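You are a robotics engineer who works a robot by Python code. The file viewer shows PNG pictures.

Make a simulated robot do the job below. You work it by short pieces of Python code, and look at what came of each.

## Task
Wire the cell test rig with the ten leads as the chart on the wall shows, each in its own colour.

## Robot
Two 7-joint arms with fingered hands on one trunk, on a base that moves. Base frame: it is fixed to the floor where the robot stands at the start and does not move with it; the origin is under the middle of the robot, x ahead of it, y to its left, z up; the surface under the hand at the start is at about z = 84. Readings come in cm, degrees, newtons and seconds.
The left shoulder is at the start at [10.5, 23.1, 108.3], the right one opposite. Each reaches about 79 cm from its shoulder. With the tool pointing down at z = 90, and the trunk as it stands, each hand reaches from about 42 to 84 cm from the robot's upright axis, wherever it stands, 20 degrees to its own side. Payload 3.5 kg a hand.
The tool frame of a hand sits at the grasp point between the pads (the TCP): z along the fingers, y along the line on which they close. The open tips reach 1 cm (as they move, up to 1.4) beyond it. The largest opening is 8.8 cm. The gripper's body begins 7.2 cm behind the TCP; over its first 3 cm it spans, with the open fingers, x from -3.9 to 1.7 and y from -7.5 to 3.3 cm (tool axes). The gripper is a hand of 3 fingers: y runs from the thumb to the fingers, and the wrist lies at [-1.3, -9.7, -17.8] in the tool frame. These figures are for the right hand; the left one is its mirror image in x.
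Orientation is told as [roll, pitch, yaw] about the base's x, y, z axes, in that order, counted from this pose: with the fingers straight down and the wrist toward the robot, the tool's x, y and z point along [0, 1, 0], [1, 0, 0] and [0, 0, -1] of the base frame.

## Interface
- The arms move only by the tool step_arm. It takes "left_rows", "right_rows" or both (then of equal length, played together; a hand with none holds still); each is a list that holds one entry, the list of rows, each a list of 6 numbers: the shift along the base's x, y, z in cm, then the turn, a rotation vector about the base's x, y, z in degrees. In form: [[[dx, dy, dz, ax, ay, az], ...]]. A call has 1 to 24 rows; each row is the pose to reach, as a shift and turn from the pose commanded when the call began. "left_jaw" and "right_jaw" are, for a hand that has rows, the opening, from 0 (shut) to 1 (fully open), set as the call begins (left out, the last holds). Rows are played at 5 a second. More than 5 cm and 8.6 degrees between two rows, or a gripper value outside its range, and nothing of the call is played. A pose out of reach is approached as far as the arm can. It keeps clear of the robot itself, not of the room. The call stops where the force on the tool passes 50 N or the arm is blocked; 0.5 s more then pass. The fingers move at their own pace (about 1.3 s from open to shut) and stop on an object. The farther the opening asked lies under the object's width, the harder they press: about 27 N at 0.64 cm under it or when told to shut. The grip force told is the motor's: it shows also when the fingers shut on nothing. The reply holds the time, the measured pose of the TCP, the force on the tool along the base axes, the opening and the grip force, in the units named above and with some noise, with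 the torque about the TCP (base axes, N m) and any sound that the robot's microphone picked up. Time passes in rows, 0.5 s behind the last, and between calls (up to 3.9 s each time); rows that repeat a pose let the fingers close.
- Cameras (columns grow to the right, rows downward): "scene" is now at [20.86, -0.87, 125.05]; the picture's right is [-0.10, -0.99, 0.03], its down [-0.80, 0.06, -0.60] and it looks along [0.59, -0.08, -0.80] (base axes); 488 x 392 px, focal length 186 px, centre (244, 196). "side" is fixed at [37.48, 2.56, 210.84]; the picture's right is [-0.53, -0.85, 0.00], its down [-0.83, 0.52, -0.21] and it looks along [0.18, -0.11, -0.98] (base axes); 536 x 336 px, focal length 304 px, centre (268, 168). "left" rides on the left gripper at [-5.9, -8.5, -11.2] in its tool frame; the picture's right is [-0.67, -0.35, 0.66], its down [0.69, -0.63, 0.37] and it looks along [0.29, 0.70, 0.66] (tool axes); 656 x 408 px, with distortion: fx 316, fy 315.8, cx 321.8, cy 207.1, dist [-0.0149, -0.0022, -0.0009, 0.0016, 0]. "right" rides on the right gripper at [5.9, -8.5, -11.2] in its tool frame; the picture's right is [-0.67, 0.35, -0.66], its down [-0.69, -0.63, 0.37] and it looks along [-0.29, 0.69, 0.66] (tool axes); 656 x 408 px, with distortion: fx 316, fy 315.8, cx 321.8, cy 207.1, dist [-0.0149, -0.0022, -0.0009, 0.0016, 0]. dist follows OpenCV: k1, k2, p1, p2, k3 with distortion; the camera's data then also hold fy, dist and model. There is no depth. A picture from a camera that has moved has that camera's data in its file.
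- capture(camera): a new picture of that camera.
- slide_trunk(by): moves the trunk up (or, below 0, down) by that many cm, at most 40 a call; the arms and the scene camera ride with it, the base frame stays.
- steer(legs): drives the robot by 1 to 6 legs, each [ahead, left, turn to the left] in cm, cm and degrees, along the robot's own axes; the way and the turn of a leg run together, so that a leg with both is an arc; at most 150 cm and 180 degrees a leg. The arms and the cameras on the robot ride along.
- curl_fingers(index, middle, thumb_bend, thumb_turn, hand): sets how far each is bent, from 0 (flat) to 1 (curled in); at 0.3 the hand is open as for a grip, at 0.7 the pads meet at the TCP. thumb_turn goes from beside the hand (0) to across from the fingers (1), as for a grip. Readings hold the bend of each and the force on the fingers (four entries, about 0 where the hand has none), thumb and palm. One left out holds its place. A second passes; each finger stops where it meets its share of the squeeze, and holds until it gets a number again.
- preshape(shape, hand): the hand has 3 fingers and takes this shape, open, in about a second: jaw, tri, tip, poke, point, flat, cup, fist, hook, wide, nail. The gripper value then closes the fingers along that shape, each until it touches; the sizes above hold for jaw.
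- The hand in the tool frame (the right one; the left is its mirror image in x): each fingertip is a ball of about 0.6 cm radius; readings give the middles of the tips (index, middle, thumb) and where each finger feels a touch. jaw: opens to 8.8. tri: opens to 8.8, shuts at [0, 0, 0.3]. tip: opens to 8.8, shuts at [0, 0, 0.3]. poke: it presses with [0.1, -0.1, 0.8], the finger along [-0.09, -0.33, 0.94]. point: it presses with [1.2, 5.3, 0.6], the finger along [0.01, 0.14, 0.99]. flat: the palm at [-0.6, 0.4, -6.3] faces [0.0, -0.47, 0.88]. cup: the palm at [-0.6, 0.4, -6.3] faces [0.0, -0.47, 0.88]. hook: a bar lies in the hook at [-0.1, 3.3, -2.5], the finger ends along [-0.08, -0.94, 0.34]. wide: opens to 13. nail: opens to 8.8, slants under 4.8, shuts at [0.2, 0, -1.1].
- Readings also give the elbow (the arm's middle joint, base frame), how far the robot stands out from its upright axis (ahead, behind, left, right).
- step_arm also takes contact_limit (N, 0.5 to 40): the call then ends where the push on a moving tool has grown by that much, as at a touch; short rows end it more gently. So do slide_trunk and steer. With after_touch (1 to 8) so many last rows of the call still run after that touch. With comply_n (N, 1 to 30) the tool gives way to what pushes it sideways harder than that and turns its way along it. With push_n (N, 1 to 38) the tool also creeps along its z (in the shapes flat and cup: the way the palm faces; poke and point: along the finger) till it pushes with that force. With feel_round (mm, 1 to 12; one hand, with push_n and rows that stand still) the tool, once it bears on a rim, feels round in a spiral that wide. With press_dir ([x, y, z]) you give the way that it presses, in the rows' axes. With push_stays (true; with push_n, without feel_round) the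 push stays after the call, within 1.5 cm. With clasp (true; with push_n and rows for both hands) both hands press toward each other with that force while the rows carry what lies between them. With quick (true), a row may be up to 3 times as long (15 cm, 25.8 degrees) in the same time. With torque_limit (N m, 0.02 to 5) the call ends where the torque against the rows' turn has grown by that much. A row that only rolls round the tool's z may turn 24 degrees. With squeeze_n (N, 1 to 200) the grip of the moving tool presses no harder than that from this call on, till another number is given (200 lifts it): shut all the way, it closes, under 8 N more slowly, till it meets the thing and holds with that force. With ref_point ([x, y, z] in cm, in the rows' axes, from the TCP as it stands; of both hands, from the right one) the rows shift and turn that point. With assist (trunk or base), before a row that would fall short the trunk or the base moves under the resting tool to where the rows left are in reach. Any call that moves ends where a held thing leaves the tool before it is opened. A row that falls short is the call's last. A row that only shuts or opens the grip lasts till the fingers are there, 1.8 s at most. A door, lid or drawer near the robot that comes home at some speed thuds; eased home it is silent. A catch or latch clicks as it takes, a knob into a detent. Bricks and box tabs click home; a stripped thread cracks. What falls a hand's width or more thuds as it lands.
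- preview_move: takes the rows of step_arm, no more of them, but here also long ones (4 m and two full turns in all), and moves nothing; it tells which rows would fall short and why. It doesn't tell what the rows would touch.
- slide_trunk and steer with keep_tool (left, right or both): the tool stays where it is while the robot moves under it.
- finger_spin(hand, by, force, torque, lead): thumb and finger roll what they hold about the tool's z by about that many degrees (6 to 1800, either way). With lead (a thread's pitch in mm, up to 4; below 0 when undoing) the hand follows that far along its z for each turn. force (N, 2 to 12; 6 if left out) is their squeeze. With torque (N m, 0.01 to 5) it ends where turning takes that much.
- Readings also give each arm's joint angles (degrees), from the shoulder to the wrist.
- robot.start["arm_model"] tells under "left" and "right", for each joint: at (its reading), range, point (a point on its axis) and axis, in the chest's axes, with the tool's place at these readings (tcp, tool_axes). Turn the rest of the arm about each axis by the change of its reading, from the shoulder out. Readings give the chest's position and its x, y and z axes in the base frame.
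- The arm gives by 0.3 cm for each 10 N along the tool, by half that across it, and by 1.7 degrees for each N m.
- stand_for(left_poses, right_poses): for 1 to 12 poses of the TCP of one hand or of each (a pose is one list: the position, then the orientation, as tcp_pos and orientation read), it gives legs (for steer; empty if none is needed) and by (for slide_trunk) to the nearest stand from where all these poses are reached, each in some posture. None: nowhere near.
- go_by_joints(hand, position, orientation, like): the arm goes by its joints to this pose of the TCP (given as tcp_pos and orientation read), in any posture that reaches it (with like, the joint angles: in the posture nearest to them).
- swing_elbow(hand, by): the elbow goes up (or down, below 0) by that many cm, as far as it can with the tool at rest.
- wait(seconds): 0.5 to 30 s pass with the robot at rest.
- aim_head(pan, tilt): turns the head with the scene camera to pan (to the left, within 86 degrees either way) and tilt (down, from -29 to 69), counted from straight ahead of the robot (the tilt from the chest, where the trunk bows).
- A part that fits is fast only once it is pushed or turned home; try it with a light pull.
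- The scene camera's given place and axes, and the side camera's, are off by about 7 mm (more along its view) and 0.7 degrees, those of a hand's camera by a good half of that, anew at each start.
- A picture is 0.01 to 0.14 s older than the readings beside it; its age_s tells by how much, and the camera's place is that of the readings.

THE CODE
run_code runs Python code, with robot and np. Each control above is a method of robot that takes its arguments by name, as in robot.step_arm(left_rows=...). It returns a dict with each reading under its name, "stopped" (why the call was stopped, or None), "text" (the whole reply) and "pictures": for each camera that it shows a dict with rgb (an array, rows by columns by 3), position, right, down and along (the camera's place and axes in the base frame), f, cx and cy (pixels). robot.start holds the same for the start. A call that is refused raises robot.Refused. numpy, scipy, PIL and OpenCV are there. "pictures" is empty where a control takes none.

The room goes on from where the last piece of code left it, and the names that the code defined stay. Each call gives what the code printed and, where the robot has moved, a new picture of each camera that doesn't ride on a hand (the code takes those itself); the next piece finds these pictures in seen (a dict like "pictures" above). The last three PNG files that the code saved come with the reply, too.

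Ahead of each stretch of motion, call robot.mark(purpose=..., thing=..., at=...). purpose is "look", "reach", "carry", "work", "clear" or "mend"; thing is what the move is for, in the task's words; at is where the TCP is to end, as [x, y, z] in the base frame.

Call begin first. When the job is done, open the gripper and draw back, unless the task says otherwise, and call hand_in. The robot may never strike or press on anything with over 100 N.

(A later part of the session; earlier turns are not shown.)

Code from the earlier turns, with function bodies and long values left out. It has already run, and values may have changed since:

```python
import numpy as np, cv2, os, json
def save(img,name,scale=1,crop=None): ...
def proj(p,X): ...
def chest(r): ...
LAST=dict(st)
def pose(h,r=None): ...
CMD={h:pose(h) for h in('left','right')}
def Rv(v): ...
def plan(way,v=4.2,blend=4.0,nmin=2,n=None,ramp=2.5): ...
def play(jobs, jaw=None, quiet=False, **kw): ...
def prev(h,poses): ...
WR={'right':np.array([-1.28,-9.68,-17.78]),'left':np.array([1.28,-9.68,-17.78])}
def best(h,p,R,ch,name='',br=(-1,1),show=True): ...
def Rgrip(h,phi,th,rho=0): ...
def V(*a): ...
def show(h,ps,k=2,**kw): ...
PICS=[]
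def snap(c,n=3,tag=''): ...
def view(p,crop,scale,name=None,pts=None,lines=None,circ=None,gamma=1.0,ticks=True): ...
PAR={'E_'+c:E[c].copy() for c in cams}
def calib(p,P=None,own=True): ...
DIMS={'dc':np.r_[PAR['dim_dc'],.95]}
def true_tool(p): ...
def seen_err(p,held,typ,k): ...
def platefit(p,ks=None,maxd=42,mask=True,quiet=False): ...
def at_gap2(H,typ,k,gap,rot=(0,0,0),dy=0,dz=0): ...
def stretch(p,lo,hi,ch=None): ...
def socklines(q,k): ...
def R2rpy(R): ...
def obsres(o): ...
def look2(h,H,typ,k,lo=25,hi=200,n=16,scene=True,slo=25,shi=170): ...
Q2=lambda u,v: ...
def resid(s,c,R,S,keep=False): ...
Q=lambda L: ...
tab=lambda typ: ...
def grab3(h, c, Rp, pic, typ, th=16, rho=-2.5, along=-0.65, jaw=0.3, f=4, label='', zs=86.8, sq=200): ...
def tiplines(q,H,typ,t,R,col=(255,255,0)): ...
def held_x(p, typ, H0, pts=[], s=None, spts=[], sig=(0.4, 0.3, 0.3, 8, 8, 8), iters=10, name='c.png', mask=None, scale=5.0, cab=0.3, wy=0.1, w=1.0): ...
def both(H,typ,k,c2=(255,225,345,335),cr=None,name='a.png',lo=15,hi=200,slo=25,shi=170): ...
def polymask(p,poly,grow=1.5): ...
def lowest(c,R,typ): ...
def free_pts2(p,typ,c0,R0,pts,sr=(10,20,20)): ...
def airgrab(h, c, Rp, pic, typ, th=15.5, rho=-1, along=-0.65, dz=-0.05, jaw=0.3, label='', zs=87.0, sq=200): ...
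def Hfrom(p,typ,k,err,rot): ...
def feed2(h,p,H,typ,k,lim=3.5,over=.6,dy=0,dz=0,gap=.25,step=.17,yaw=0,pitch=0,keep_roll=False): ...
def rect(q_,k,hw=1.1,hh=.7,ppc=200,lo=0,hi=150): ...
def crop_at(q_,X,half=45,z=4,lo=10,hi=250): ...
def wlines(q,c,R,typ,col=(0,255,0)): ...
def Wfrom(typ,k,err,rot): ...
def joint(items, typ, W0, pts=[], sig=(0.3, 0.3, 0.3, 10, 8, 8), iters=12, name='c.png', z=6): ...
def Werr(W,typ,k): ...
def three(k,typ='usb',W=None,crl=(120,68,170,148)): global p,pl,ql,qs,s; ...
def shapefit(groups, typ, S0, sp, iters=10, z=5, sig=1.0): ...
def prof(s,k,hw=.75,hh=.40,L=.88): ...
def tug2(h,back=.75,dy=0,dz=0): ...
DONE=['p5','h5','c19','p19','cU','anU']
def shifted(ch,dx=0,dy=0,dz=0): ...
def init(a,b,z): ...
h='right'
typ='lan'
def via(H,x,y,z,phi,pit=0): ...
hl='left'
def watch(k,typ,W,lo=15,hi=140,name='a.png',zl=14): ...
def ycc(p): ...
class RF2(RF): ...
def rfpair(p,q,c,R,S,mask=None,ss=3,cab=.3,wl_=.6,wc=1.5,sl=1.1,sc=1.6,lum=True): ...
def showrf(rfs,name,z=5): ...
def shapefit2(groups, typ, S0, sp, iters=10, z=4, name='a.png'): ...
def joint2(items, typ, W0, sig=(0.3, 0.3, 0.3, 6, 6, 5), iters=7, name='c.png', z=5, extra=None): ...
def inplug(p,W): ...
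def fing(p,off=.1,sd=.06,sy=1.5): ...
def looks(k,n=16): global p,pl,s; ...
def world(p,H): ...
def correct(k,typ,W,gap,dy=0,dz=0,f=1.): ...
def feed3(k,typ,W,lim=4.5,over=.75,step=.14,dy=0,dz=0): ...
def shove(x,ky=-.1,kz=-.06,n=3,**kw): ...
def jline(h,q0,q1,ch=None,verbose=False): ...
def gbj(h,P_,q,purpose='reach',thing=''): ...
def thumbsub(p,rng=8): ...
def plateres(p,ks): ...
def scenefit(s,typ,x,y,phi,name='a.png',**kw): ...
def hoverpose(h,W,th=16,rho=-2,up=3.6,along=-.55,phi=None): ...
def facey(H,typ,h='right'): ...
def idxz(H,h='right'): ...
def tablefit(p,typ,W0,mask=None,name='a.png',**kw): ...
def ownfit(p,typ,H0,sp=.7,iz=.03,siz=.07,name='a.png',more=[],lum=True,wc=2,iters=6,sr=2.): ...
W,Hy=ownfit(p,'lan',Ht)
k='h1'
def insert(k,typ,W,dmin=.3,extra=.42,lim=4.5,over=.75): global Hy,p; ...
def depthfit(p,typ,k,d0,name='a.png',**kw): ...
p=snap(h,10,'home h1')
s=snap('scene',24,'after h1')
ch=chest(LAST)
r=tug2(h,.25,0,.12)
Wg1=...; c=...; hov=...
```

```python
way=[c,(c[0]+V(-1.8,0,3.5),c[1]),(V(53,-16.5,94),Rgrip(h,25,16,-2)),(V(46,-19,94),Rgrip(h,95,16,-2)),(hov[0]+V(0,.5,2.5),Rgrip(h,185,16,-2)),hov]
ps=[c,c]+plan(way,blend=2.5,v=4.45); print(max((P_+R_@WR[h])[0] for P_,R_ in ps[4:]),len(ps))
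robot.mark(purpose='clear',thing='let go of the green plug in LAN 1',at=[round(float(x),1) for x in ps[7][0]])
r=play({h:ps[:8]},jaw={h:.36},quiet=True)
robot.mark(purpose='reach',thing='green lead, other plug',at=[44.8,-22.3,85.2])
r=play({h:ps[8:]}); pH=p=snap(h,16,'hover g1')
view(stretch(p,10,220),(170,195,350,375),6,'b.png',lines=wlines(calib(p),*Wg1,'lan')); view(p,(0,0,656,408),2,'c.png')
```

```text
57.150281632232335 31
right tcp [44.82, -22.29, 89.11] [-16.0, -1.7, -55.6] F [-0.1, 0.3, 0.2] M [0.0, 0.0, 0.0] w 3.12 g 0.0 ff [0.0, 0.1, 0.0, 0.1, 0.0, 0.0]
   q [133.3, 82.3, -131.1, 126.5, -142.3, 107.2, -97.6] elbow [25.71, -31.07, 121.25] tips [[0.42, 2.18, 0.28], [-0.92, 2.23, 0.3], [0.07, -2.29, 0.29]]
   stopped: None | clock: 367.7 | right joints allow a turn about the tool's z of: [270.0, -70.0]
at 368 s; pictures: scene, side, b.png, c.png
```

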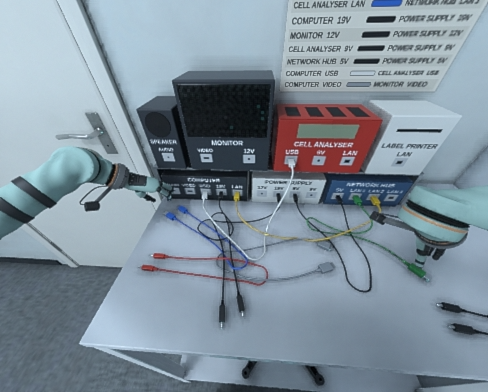

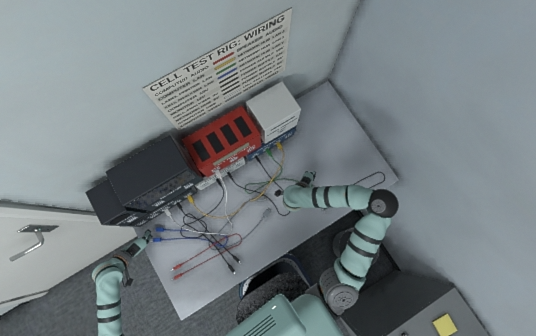

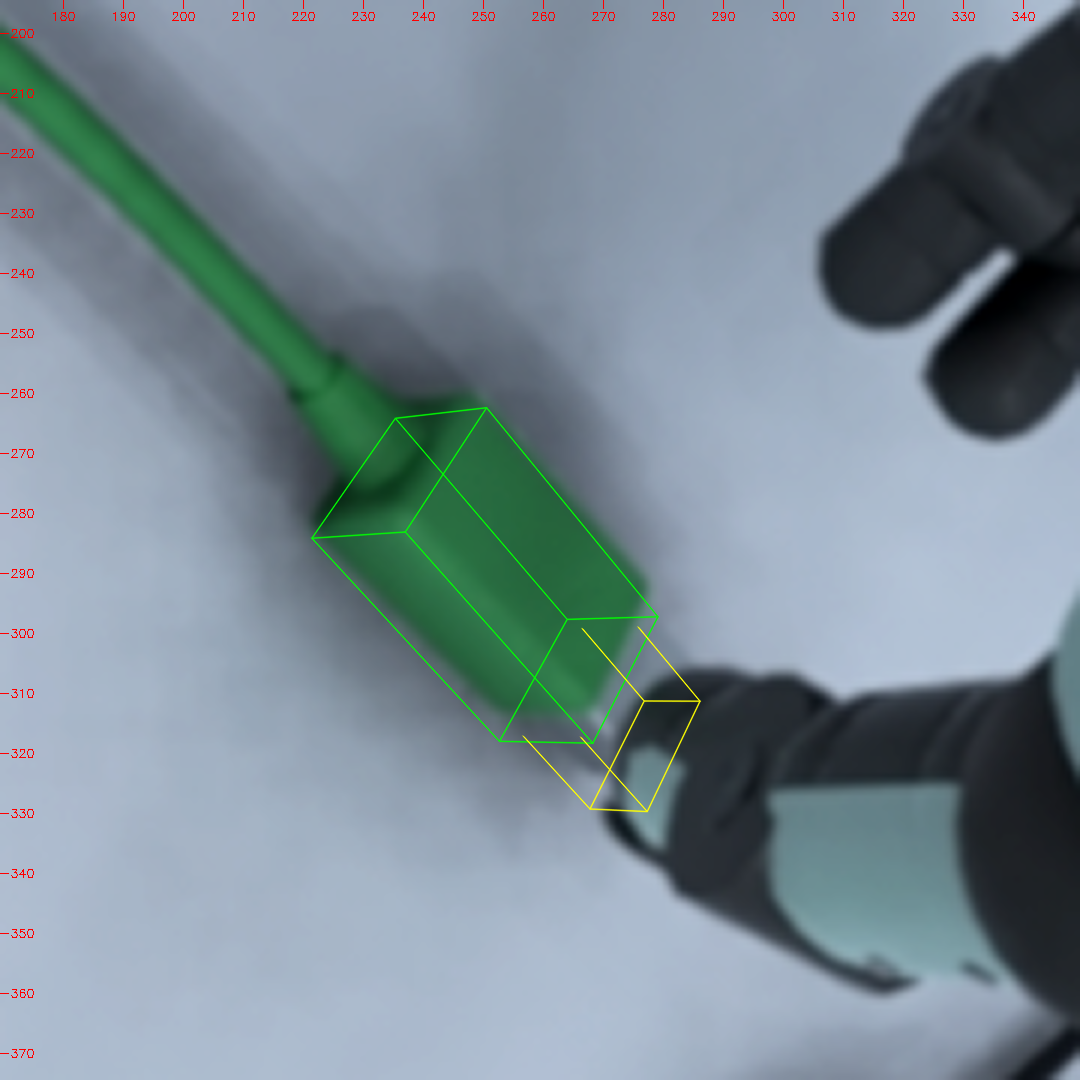

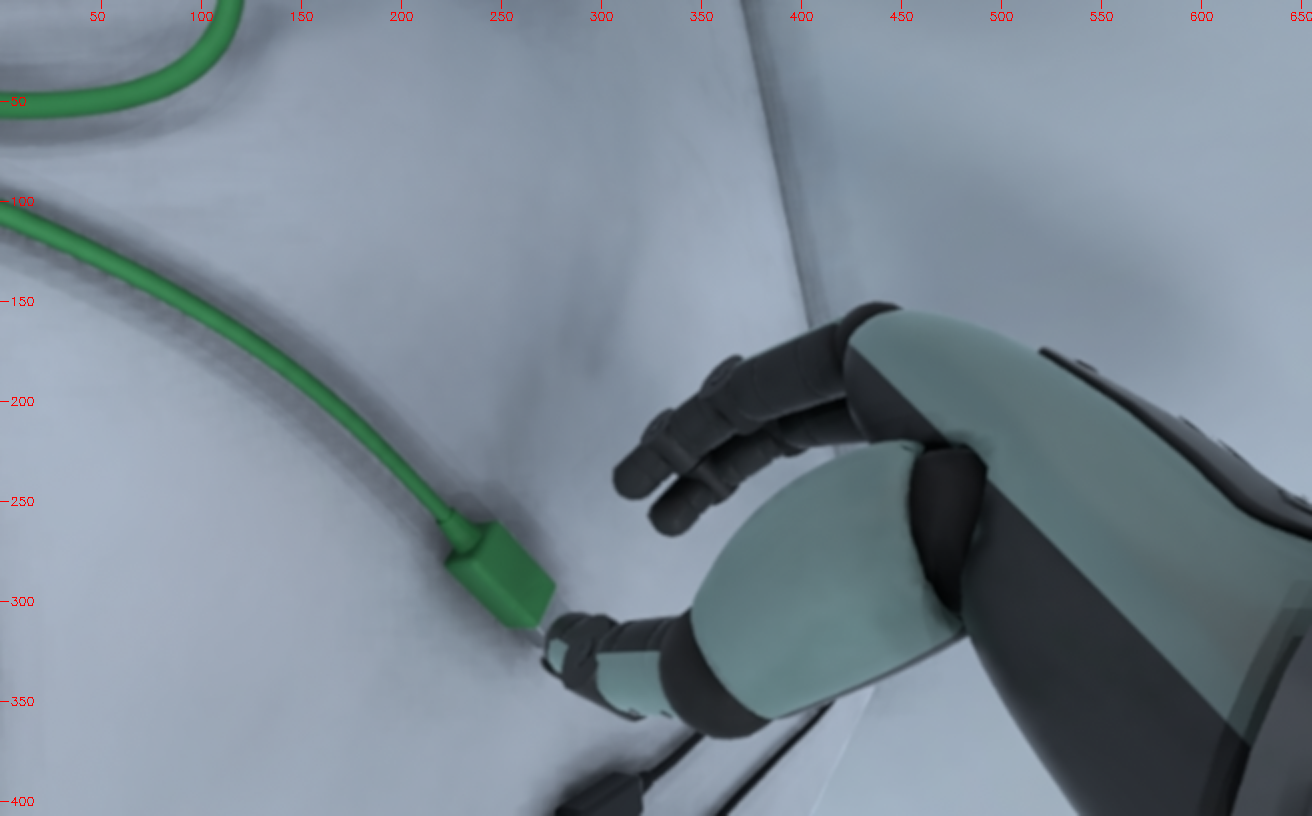

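```python
Wg1=tablefit(p,'lan',(Wg1[0]+Wg1[1]@V(-.1,.15,0),Wg1[1]@Rv([0,0,2])),name='b.png')
if abs(R2rpy(Wg1[1])[:2]).max()<3 and abs(Wg1[0][2]-84.82)<.1:
    Wg1=(V(*Wg1[0][:2],PAR['zt'][0]+.62),Rv([0,0,R2rpy(Wg1[1])[2]]))
    p,Ht=grab3(h,*Wg1,pH,'lan',th=16,rho=-2,along=-.6,jaw=.32,label='green lead, other plug',sq=16); W,Hy=ownfit(p,'lan',Ht)
    k='prL'; e=at_gap2(Hy,typ,k,.55); c0=CMD[h]
    way=[c0,(c0[0]+V(0,0,1.8),c0[1]),via(Hy,44,-21.5,90,190),via(Hy,44.5,-20,95,130),via(Hy,48,-20.5,99,70),via(Hy,54,-22,100.5,20),via(Hy,59,-22.3,100.6,2),(e[0]+V(-1.5,0,0),e[1]),e]
    ps=plan(way,blend=2,v=4.45); show(h,ps,3); rr=prev(h,ps)
```

```text
change [-0.08 -0.06  0.03  0.23 -0.4   0.64] +- [0.01 0.01 0.02 0.52 0.31 0.19] tip sd [0.01 0.01] rms [1.3, 1.0]
[ 44.44 -22.53  84.84] [   0.23   -0.41 -143.36]
right tcp [44.98, -22.11, 85.12] [-15.8, -2.0, -53.4] F [-0.8, 0.3, -0.5] M [0.02, 0.01, 0.0] w 2.96 g 0.0 ff [0.0, 0.1, 0.1, 0.0, 0.0, 0.0]
   q [126.1, 79.6, -130.6, 126.4, -145.8, 102.2, -91.3] elbow [27.84, -30.28, 119.64] tips [[0.53, 2.02, 0.33], [-0.96, 2.03, 0.3], [-0.02, -2.15, 0.2]]
   stopped: stopped in row 10 (right hand): the force on the tool changed by as much as was asked; the commanded pose now lies on the row's line, as far along as the tool got | clock: 370.2 | right joints allow a turn about the tool's z of: [270.0, -70.0] | stopped in row 10 (right hand): the force on the tool changed by as much as was asked; the commanded pose now lies on the row's line, as far along as the tool got
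tips z [84.73 85.16 84.86]
right tcp [44.98, -22.08, 85.09] [-15.8, -2.0, -53.4] F [0.0, 0.5, 4.1] M [-0.03, 0.01, -0.03] w 0.97 g 15.6 ff [12.4, 5.6, 0.0, 0.1, 15.5, 0.0]
   q [125.9, 79.5, -130.6, 126.2, -145.7, 102.1, -91.3] elbow [27.85, -30.27, 119.59] tips [[0.39, 0.96, 0.3], [-1.01, 0.88, 0.31], [-0.03, -1.29, 0.14]]
   stopped: None | clock: 372.2 | right joints allow a turn about the tool's z of: [270.0, -70.0]
tips z [84.73 85.1  84.92] [[0.42, 0.75, 0.4], [-0.99, 0.56, 0.32], [-0.02, -0.84, 0.2]]
tips in plug [[-1.0, 0.94, -0.08], [0.35, 0.84, 0.29], [-0.64, -1.32, 0.11]]
change [-0.14 -0.33 -0.01 -6.92  0.03 -3.27] +- [0.02 0.01 0.01 1.14 0.38 0.56] tip sd [0.03 0.03] rms [1.8, 1.7]
tips in plug [[-0.93, 1.21, 0.08], [0.42, 1.15, 0.44], [-0.44, -1.03, -0.0]]
thumb 1.28 3.34 0.88 face -0.989 want -0.986 idx z 0.012 rpy [  -6.92   -0.16 -146.63]
[ 44.9 -22.   87.5] [ 122.   81. -122.  125. -148.  113.  -97.] 0.0 el [ 27. -31. 119.] wr [ 42. -11. 104.]
[ 44.6 -21.5  90.7] [ 131.   71. -129.  116. -135.  124.  -87.] 0.0 el [ 30. -27. 122.] wr [ 46.  -9. 106.]
[ 44.7 -21.1  92.8] [ 132.   67. -130.  102. -122.  133.  -83.] 0.0 el [ 31. -25. 122.] wr [ 52. -10. 109.]
[ 44.7 -20.7  94.9] [ 132.   66. -133.   90. -113.  143.  -80.] 0.0 el [ 32. -24. 123.] wr [ 56. -14. 111.]
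[ 45.7 -20.7  96.7] [ 131.   66. -135.   78. -105.  152.  -75.] 0.0 el [ 32. -25. 122.] wr [ 58. -19. 112.]
[ 46.9 -20.9  98.3] [ 127.   70. -131.   69.  -97.  157.  -61.] 0.0 el [ 31. -27. 121.] wr [ 59. -25. 114.]
[ 48.8 -21.2  99.6] [ 116.   78. -111.   65.  -88.  150.  -29.] 0.0 el [ 29. -30. 118.] wr [ 58. -30. 115.]
[ 51.7 -21.7 100.4] [104.  83. -90.  64. -74. 130.   9.] 0.0 el [ 28. -32. 115.] wr [ 56. -34. 116.]
[ 56.3 -22.1 100.9] [ 96.  84. -77.  64. -65. 107.  42.] 0.0 el [ 27. -33. 114.] wr [ 55. -35. 117.]
[ 62.5 -22.1 100.9] [ 98.  73. -75.  47. -69. 106.  47.] 0.0 el [ 31. -30. 113.] wr [ 60. -35. 117.]
29 rows; max step 2.77 8.41 8.38
every row is in reach
right fingertips at the last pose, as now bent (base frame): [[62.2, -21.2, 100.4], [63.6, -21.2, 100.8], [62.7, -23.4, 100.3]]
at 372 s; pictures: scene, side, b.png, a.png
```

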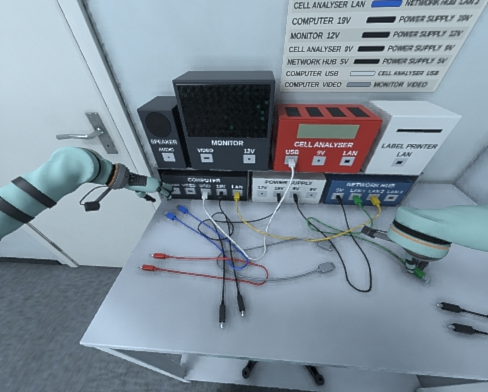

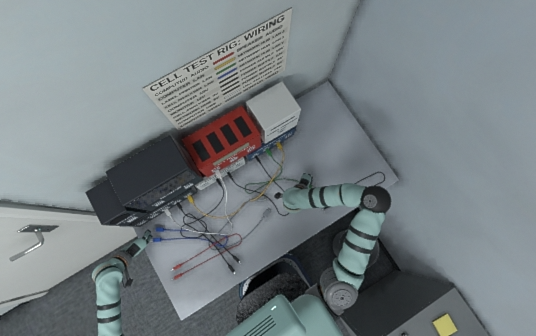

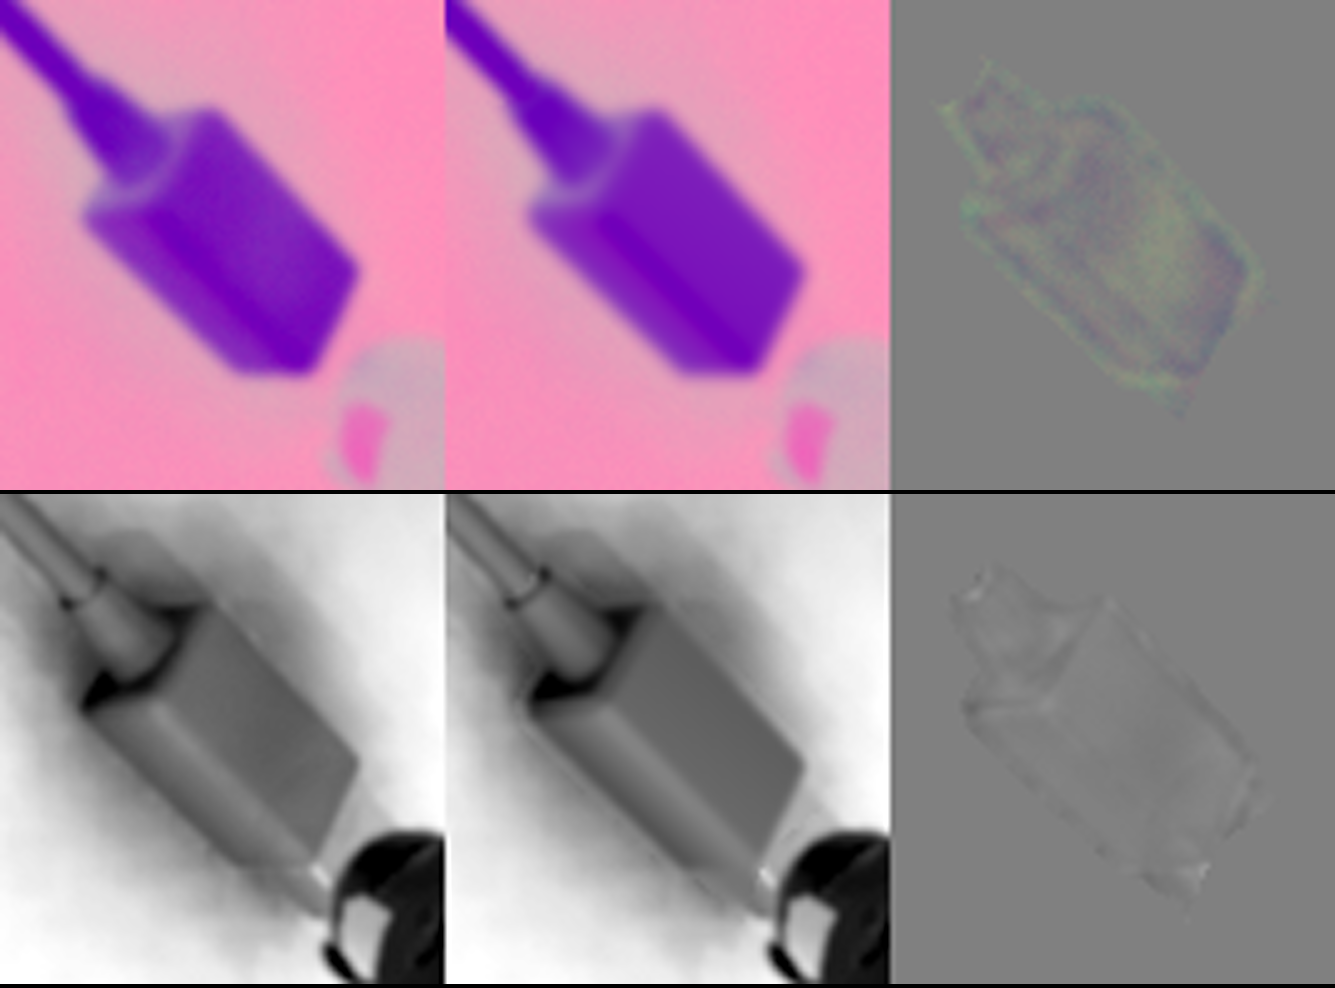

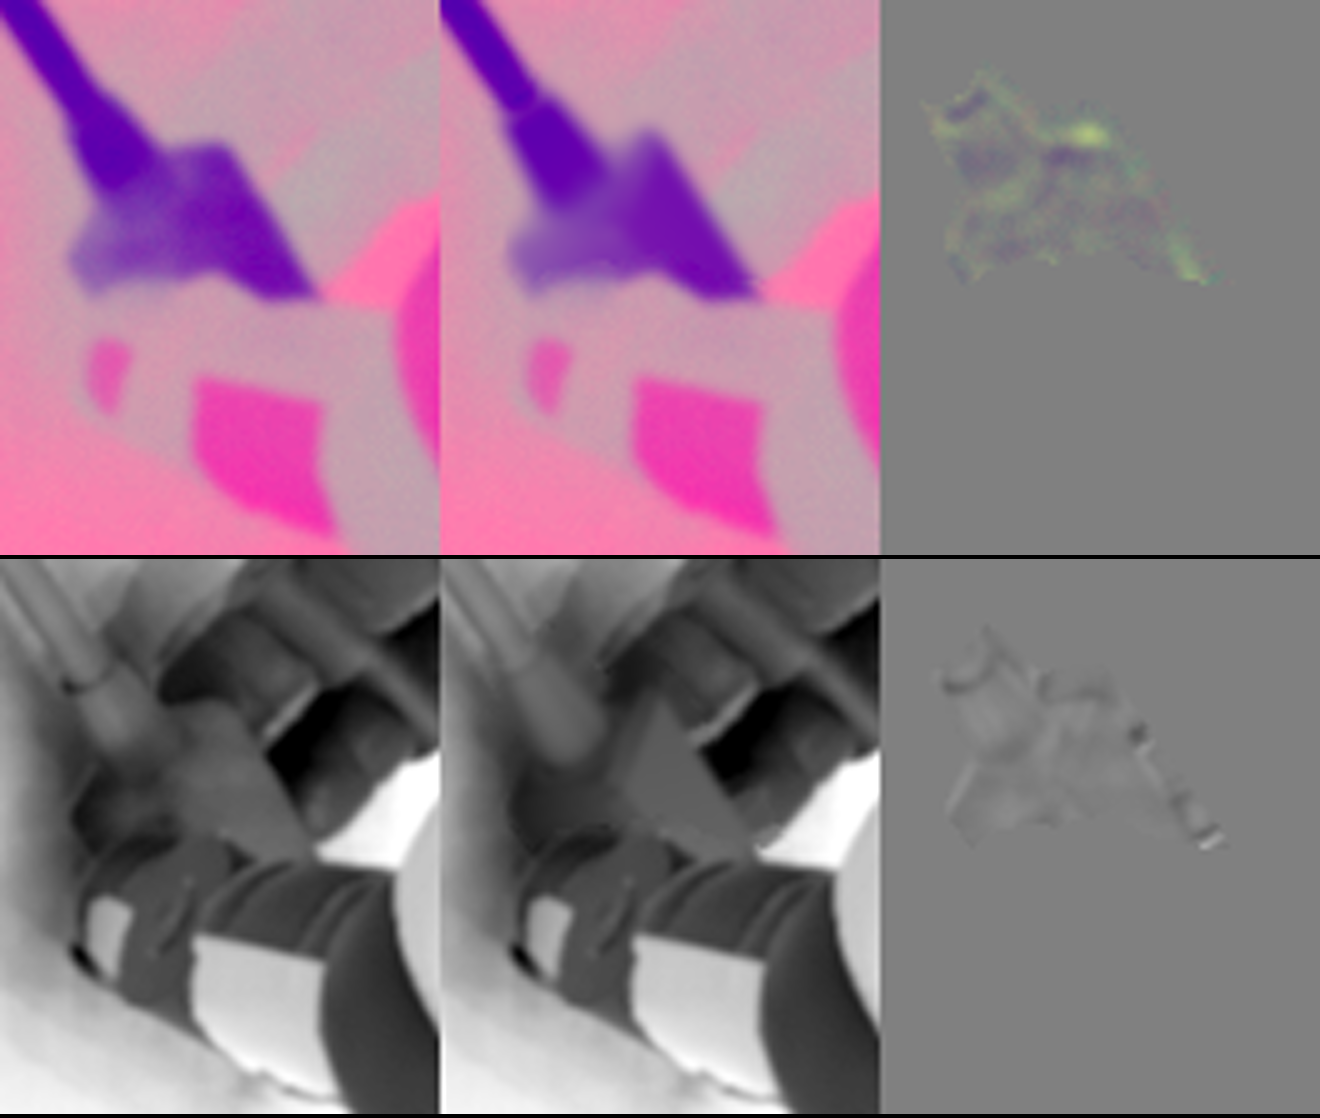

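```python
W,Hy=ownfit(p,'lan',(Ht[0]+Ht[1]@V(-.05,-.3,-.05),Ht[1]@Rv([0,0,-3])),sr=1.2,iters=7)
if abs(R2rpy(W[1])[0])<3:
    e=at_gap2(Hy,typ,k,.55); c0=CMD[h]
    way=[c0,(c0[0]+V(0,0,1.8),c0[1]),via(Hy,43.5,-21.5,89.5,190),via(Hy,43,-20,93.5,130),via(Hy,46,-20.5,98,70),via(Hy,53.5,-22,100.5,20),via(Hy,59,-22.3,100.6,2),(e[0]+V(-1.5,0,0),e[1]),e]
    ps=plan(way,blend=2,v=4.45); robot.mark(purpose='carry',thing='green lead to LABEL PRINTER LAN',at=[round(float(x),1) for x in e[0]])
    r=play({h:ps[:22]},quiet=True); print(r[h+'_wrist_force'])
    if np.linalg.norm(r[h+'_wrist_force'])<4 and not r['stopped']:
        r=play({h:ps[22:]})
        p=snap(h,20,'near '+k); platefit(p); s=snap('scene',20,'near '+k); platefit(s,maxd=80,mask=False,quiet=True)
        print('rigid',seen_err(p,Hy,typ,k)); W,Hn=ownfit(p,'lan',Hy,name='b.png'); print(Werr(W,typ,k)); view(p,(0,0,656,408),2,'c.png',lines=socklines(calib(p),k))
```

```text
change [ 0.06 -0.04  0.   -0.24  0.18 -0.6 ] +- [0.01 0.01 0.01 0.85 0.38 0.42] tip sd [0.03 0.03] rms [1.2, 1.2]
tips in plug [[-1.09, 1.21, -0.04], [0.27, 1.2, 0.34], [-0.59, -1.02, 0.15]]
thumb 1.28 3.34 0.88 face -0.987 want -0.986 idx z -0.097 rpy [  -0.24    0.18 -146.96]
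[0.3, 0.6, 0.2]
right tcp [62.34, -22.05, 100.7] [-15.8, -2.4, 93.6] F [-0.1, -0.5, 0.3] M [0.03, 0.01, 0.01] w 0.96 g 11.1 ff [7.4, 4.0, 0.1, 0.0, 11.2, 0.1]
   q [109.9, 75.7, -96.7, 53.6, -58.5, 97.2, 48.3] elbow [29.96, -29.77, 116.47] tips [[0.54, 0.93, 0.29], [-1.01, 0.89, 0.26], [-0.04, -1.3, 0.2]]
   stopped: None | clock: 379.0 | right joints allow a turn about the tool's z of: [60.0, -30.0]
true-reading [ 0.01 -0.01  0.  ] rot [-0.09  0.02 -0.04] {'anU': (18, 0.39), 'an9': (20, 0.31), 'prL': (8, 0.14), 'p5': (14, 0.43), 'p9': (16, 0.21), 'h5': (16, 0.36), 'h1': (16, 0.35), 'h2': (17, 0.35), 'h3': (14, 0.2)}
rigid (array([-0.59, -0.02, -0.16]), array([ 0.12,  0.13, -0.01]))
change [-0.11  0.09 -0.05  0.13 -0.49  4.86] +- [0.01 0.01 0.01 0.61 0.33 0.35] tip sd [0.02 0.02] rms [2.7, 2.7]
tips in plug [[-1.03, 1.18, -0.01], [0.46, 1.09, 0.43], [-0.54, -1.07, 0.15]]
thumb 0.82 2.13 0.94 face -0.95 want -0.923 idx z -0.04 rpy [ 0.24 -0.38  4.85]
(array([-0.71,  0.29, -0.18]), array([ 0.26, -0.37,  4.85]))
at 380 s; pictures: scene, side, a.png, b.png, c.png
```

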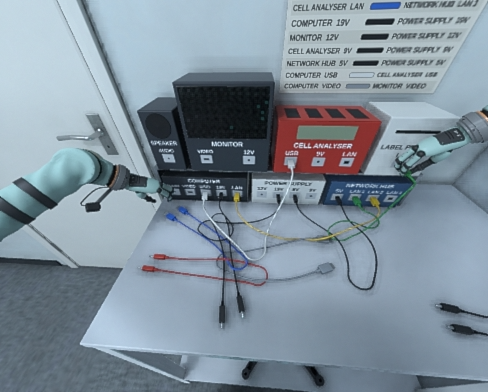

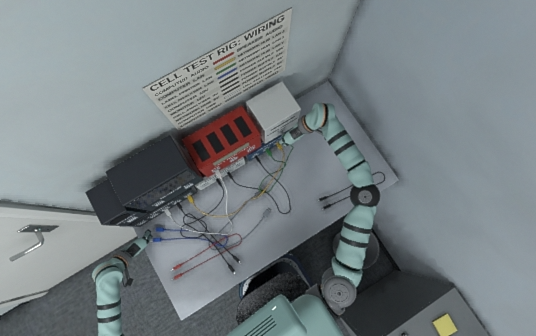

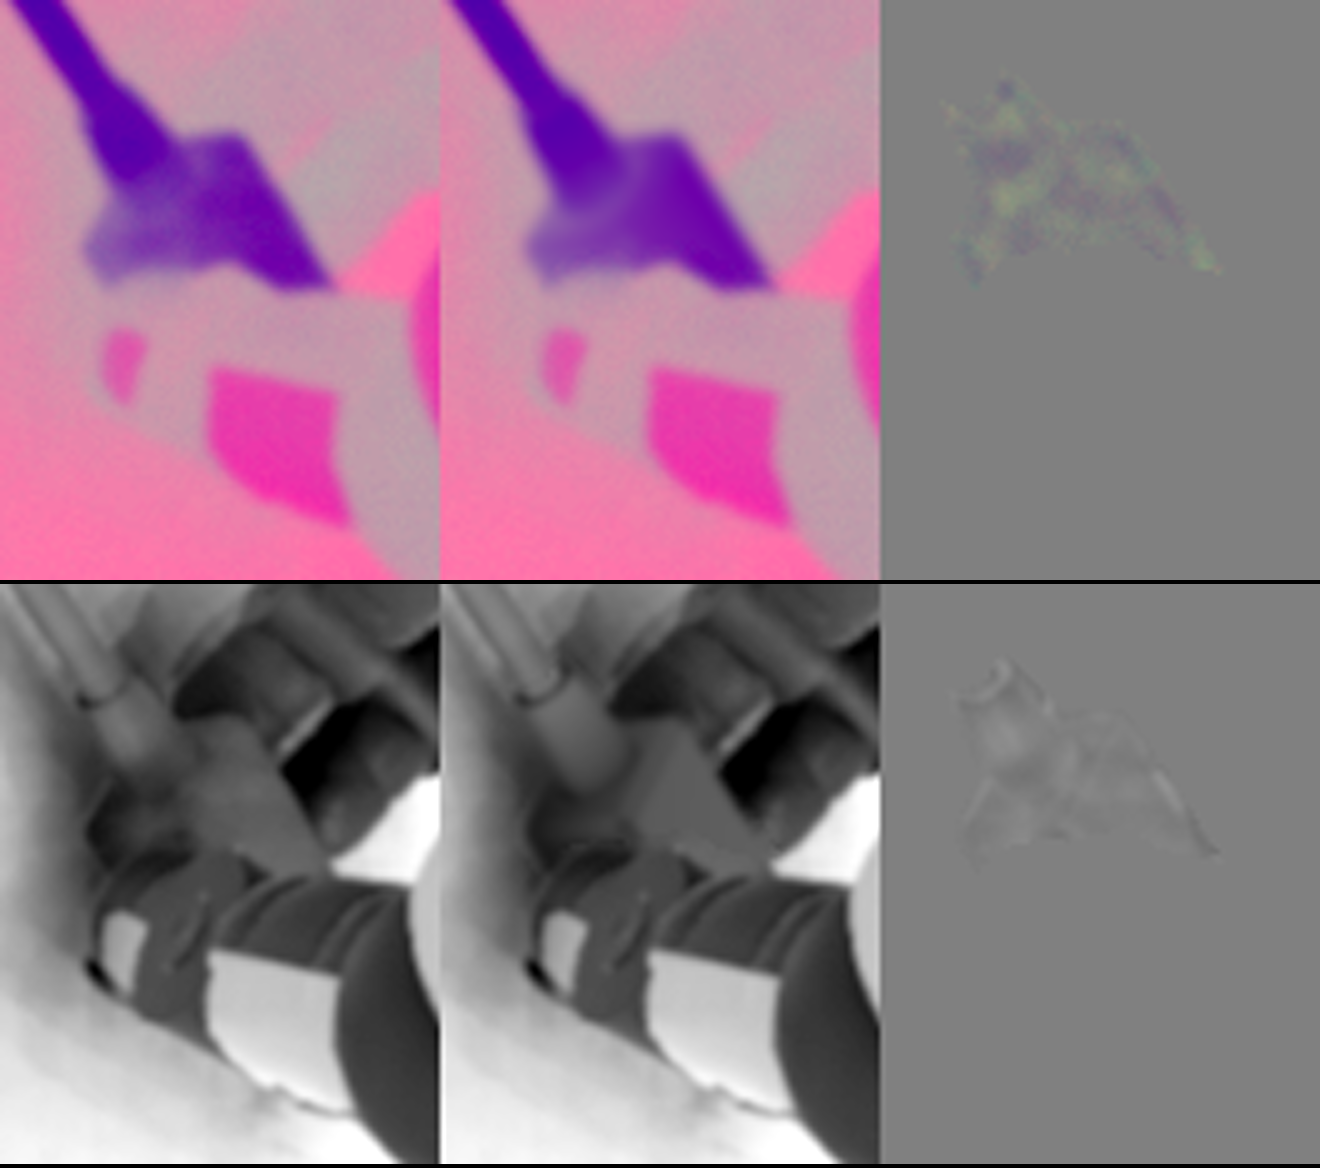

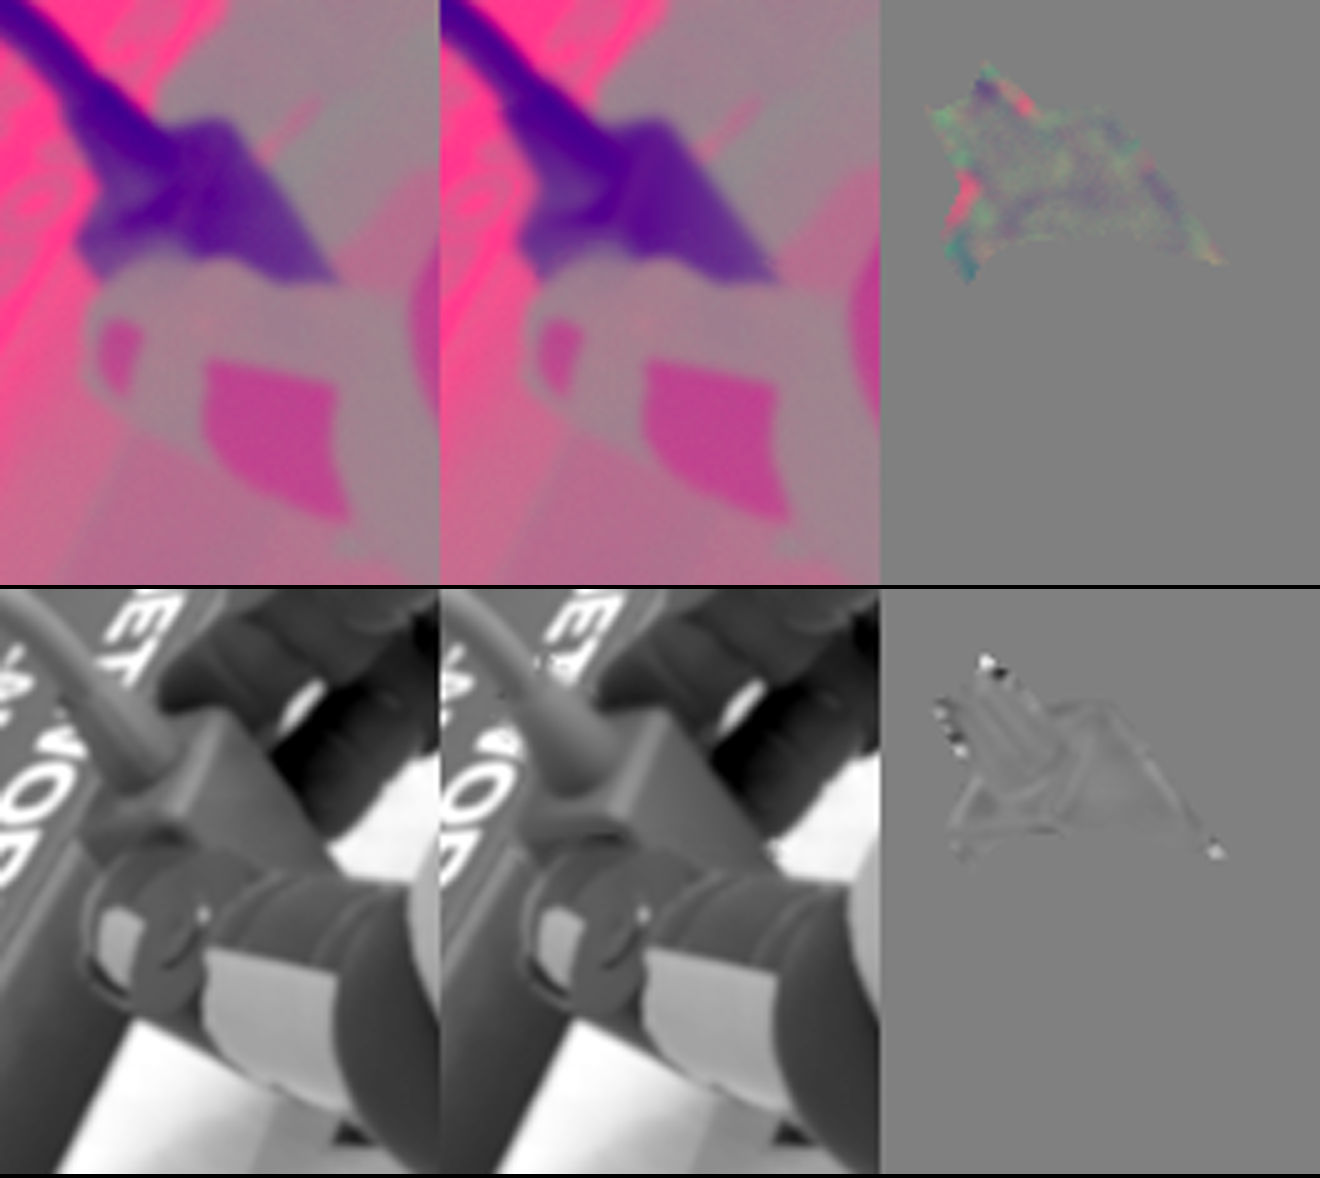

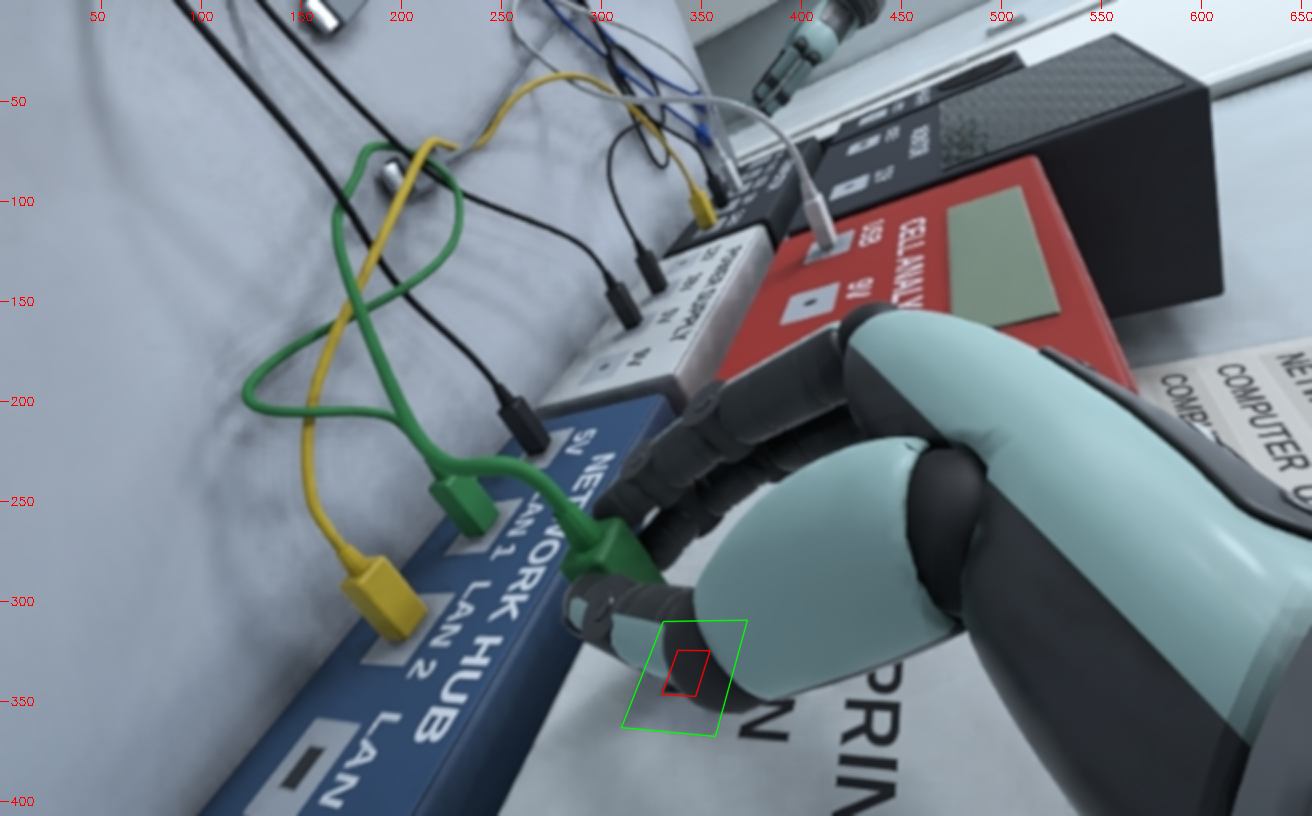

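```python
pg=[P_ for P_ in PICS if P_['tag'].startswith('closed green lead, other')][-1]
cr=(270,195,385,315)
g_=lambda P_:{'rgb':np.clip((P_['rgb']/110.)**.7*255,0,255).astype(np.uint8)}
save(np.hstack([view(g_(pg),cr,7),view(g_(p),cr,7)]),'a.png')
qs=calib(s); u=proj(qs,W[0])[0].round().astype(int); cs=(u[0]-14,u[1]-12,u[0]+14,u[1]+16)
t,R=true_tool(p); Walt=Wfrom(typ,k,(-.71,.08,.06),(0,-5.5,0))
save(np.hstack([view(stretch(s,10,170),cs,19,lines=wlines(qs,*W,typ)),view(stretch(s,10,170),cs,19,lines=wlines(qs,*Walt,typ)),view(stretch(s,10,170),cs,19)]),'b.png')
pl=snap(hl,24,'watch prL'); platefit(pl,maxd=60,quiet=True); print(proj(calib(pl),W[0]))
```

```text
[[193.43 -67.25]]
at 380 s; pictures: a.png, b.png
```

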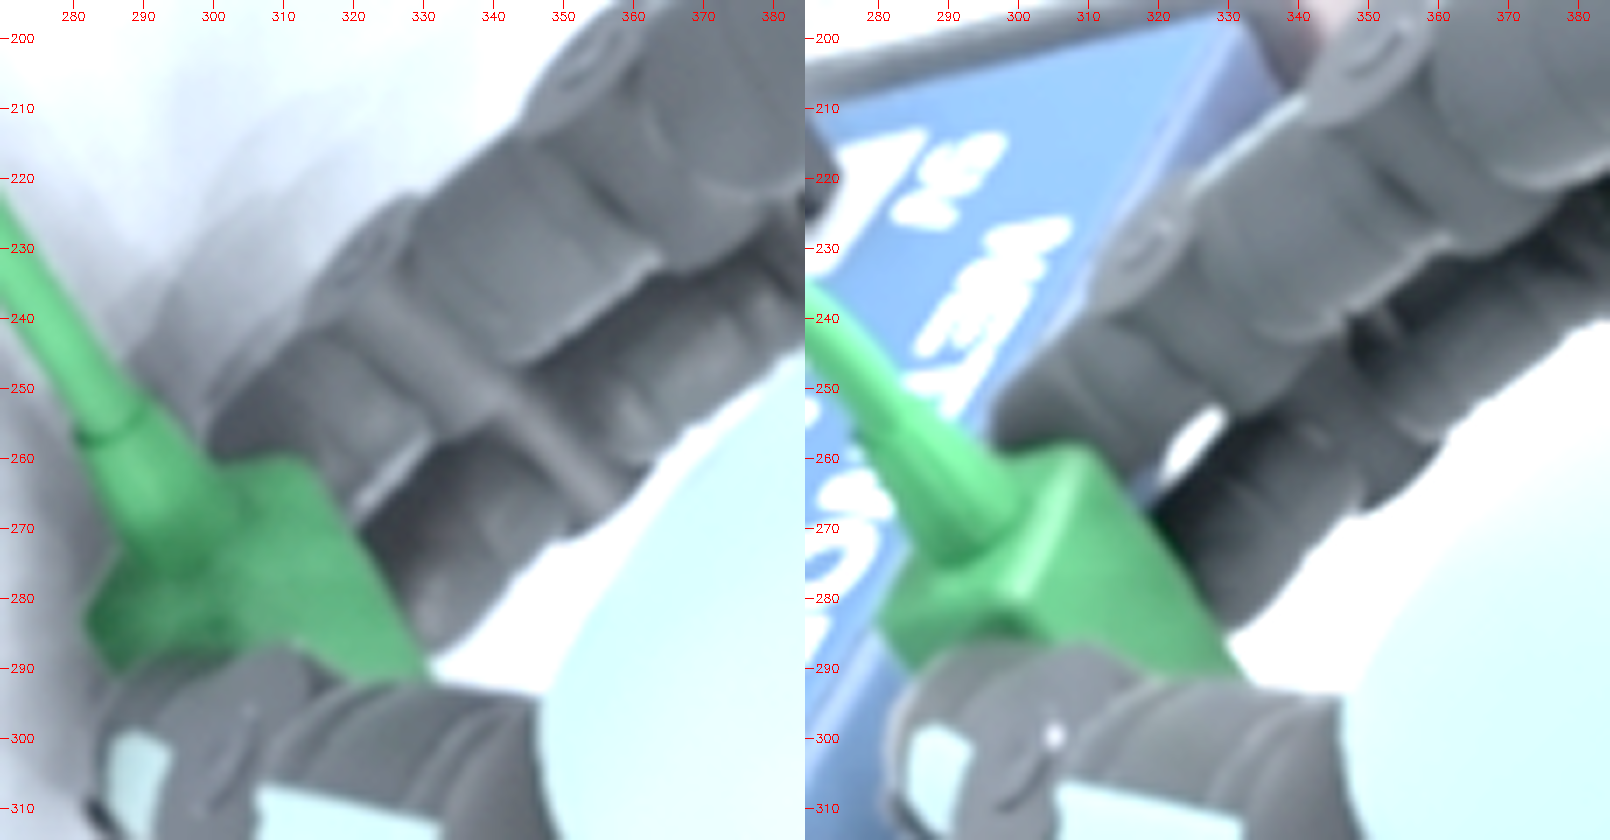

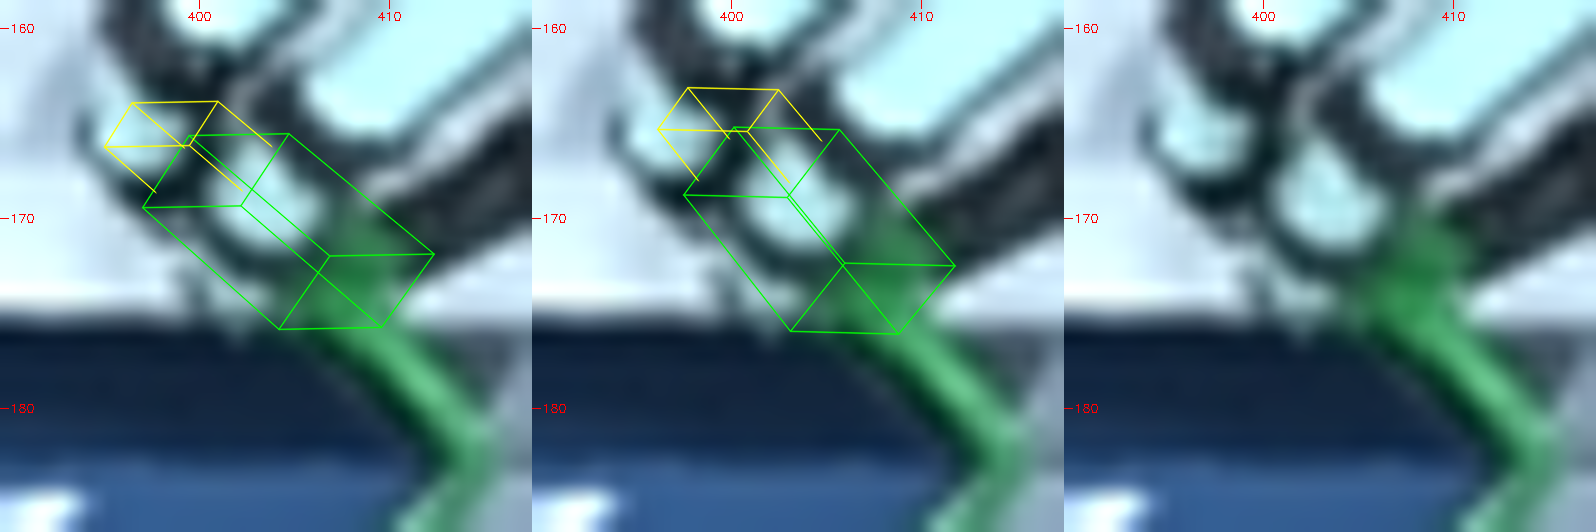

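```python
def insert(k,typ,W,dmin=.3,extra=.5,lim=4.5,over=.75,ky=-.17,kz=-.17,refit=False):
    global p,Hy
    Hy=correct(k,typ,W,.22); p=snap(h,14,'near '+k); platefit(p,quiet=True); W=world(p,Hy); e0,w0=Werr(W,typ,k); print('before feed',e0,w0,thumbsub(p))
    if abs(e0[1:]).max()>.2 or e0[0]>-.03: print('!! off'); return None
    x0=pose(h)[0][0]; r=feed3(k,typ,W,lim=lim,over=over); p=snap(h,8,'fed '+k); platefit(p,quiet=True); e1=seen_err(p,Hy,typ,k)[0]; print('seen',e1,thumbsub(p))
    if e1[0]>dmin:
        r=shove(DIMS[typ][3]-e1[0]+extra,ky=ky,kz=kz); p=snap(h,8,'home '+k); platefit(p,quiet=True); print('seen',seen_err(p,Hy,typ,k))
    return r
r=insert(k,typ,(W[0]+V(.02,.02,-.025),W[1])); view(stretch(p,10,170),(255,225,365,375),6,'a.png',lines=socklines(calib(p),k))
```

```text
tips in plug [[-1.05, 1.16, 0.01], [0.44, 1.07, 0.46], [-0.56, -1.09, 0.17]]
before feed [-0.15  0.   -0.02] [-0.12 -0.05  0.33] (array([1.3 , 2.23]), np.float64(0.93))
right tcp [63.41, -22.09, 100.99] [-15.7, -1.9, 89.2] F [0.2, 1.5, -1.1] M [0.03, 0.03, 0.06] w 1.04 g 16.6 ff [9.5, 6.2, 0.0, 0.1, 14.4, 0.0]
   q [110.2, 74.9, -96.5, 52.6, -58.5, 94.2, 53.5] elbow [30.77, -29.21, 116.44] tips [[0.56, 0.9, 0.28], [-0.87, 0.96, 0.38], [0.16, -1.31, 0.23]]
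   stopped: stopped in row 6 (right hand): the force on the tool changed by as much as was asked; the commanded pose now lies on the row's line, as far along as the tool got | clock: 382.8 | right joints allow a turn about the tool's z of: [60.0, -20.0] | stopped in row 6 (right hand): the force on the tool changed by as much as was asked; the commanded pose now lies on the row's line, as far along as the tool got
depth 0.37 moved [ 0.52  0.07 -0.02] F [0.2, 1.5, -1.1] []
seen [0.33 0.04 0.01] (array([0.64, 2.63]), np.float64(0.93))
right tcp [64.43, -22.23, 100.96] [-15.4, -1.9, 89.3] F [-11.0, 3.6, 2.6] M [0.06, -0.02, 0.12] w 0.92 g 27.4 ff [16.3, 12.3, 0.0, 0.1, 24.8, 0.0]
   q [109.5, 70.8, -96.8, 45.1, -59.0, 98.0, 49.7] elbow [32.3, -27.99, 115.84] tips [[0.63, 0.89, 0.29], [-0.75, 0.99, 0.34], [0.32, -1.19, 0.14]]
   stopped: None | clock: 385.6 | right joints allow a turn about the tool's z of: [60.0, -10.0] | heard: snap
moved [ 1.02 -0.14 -0.03] F [-11.0, 3.6, 2.6] ['heard: snap']
seen (array([ 1.33, -0.05, -0.02]), array([-0.06,  0.07,  0.53]))
at 386 s; pictures: scene, side, a.png
```

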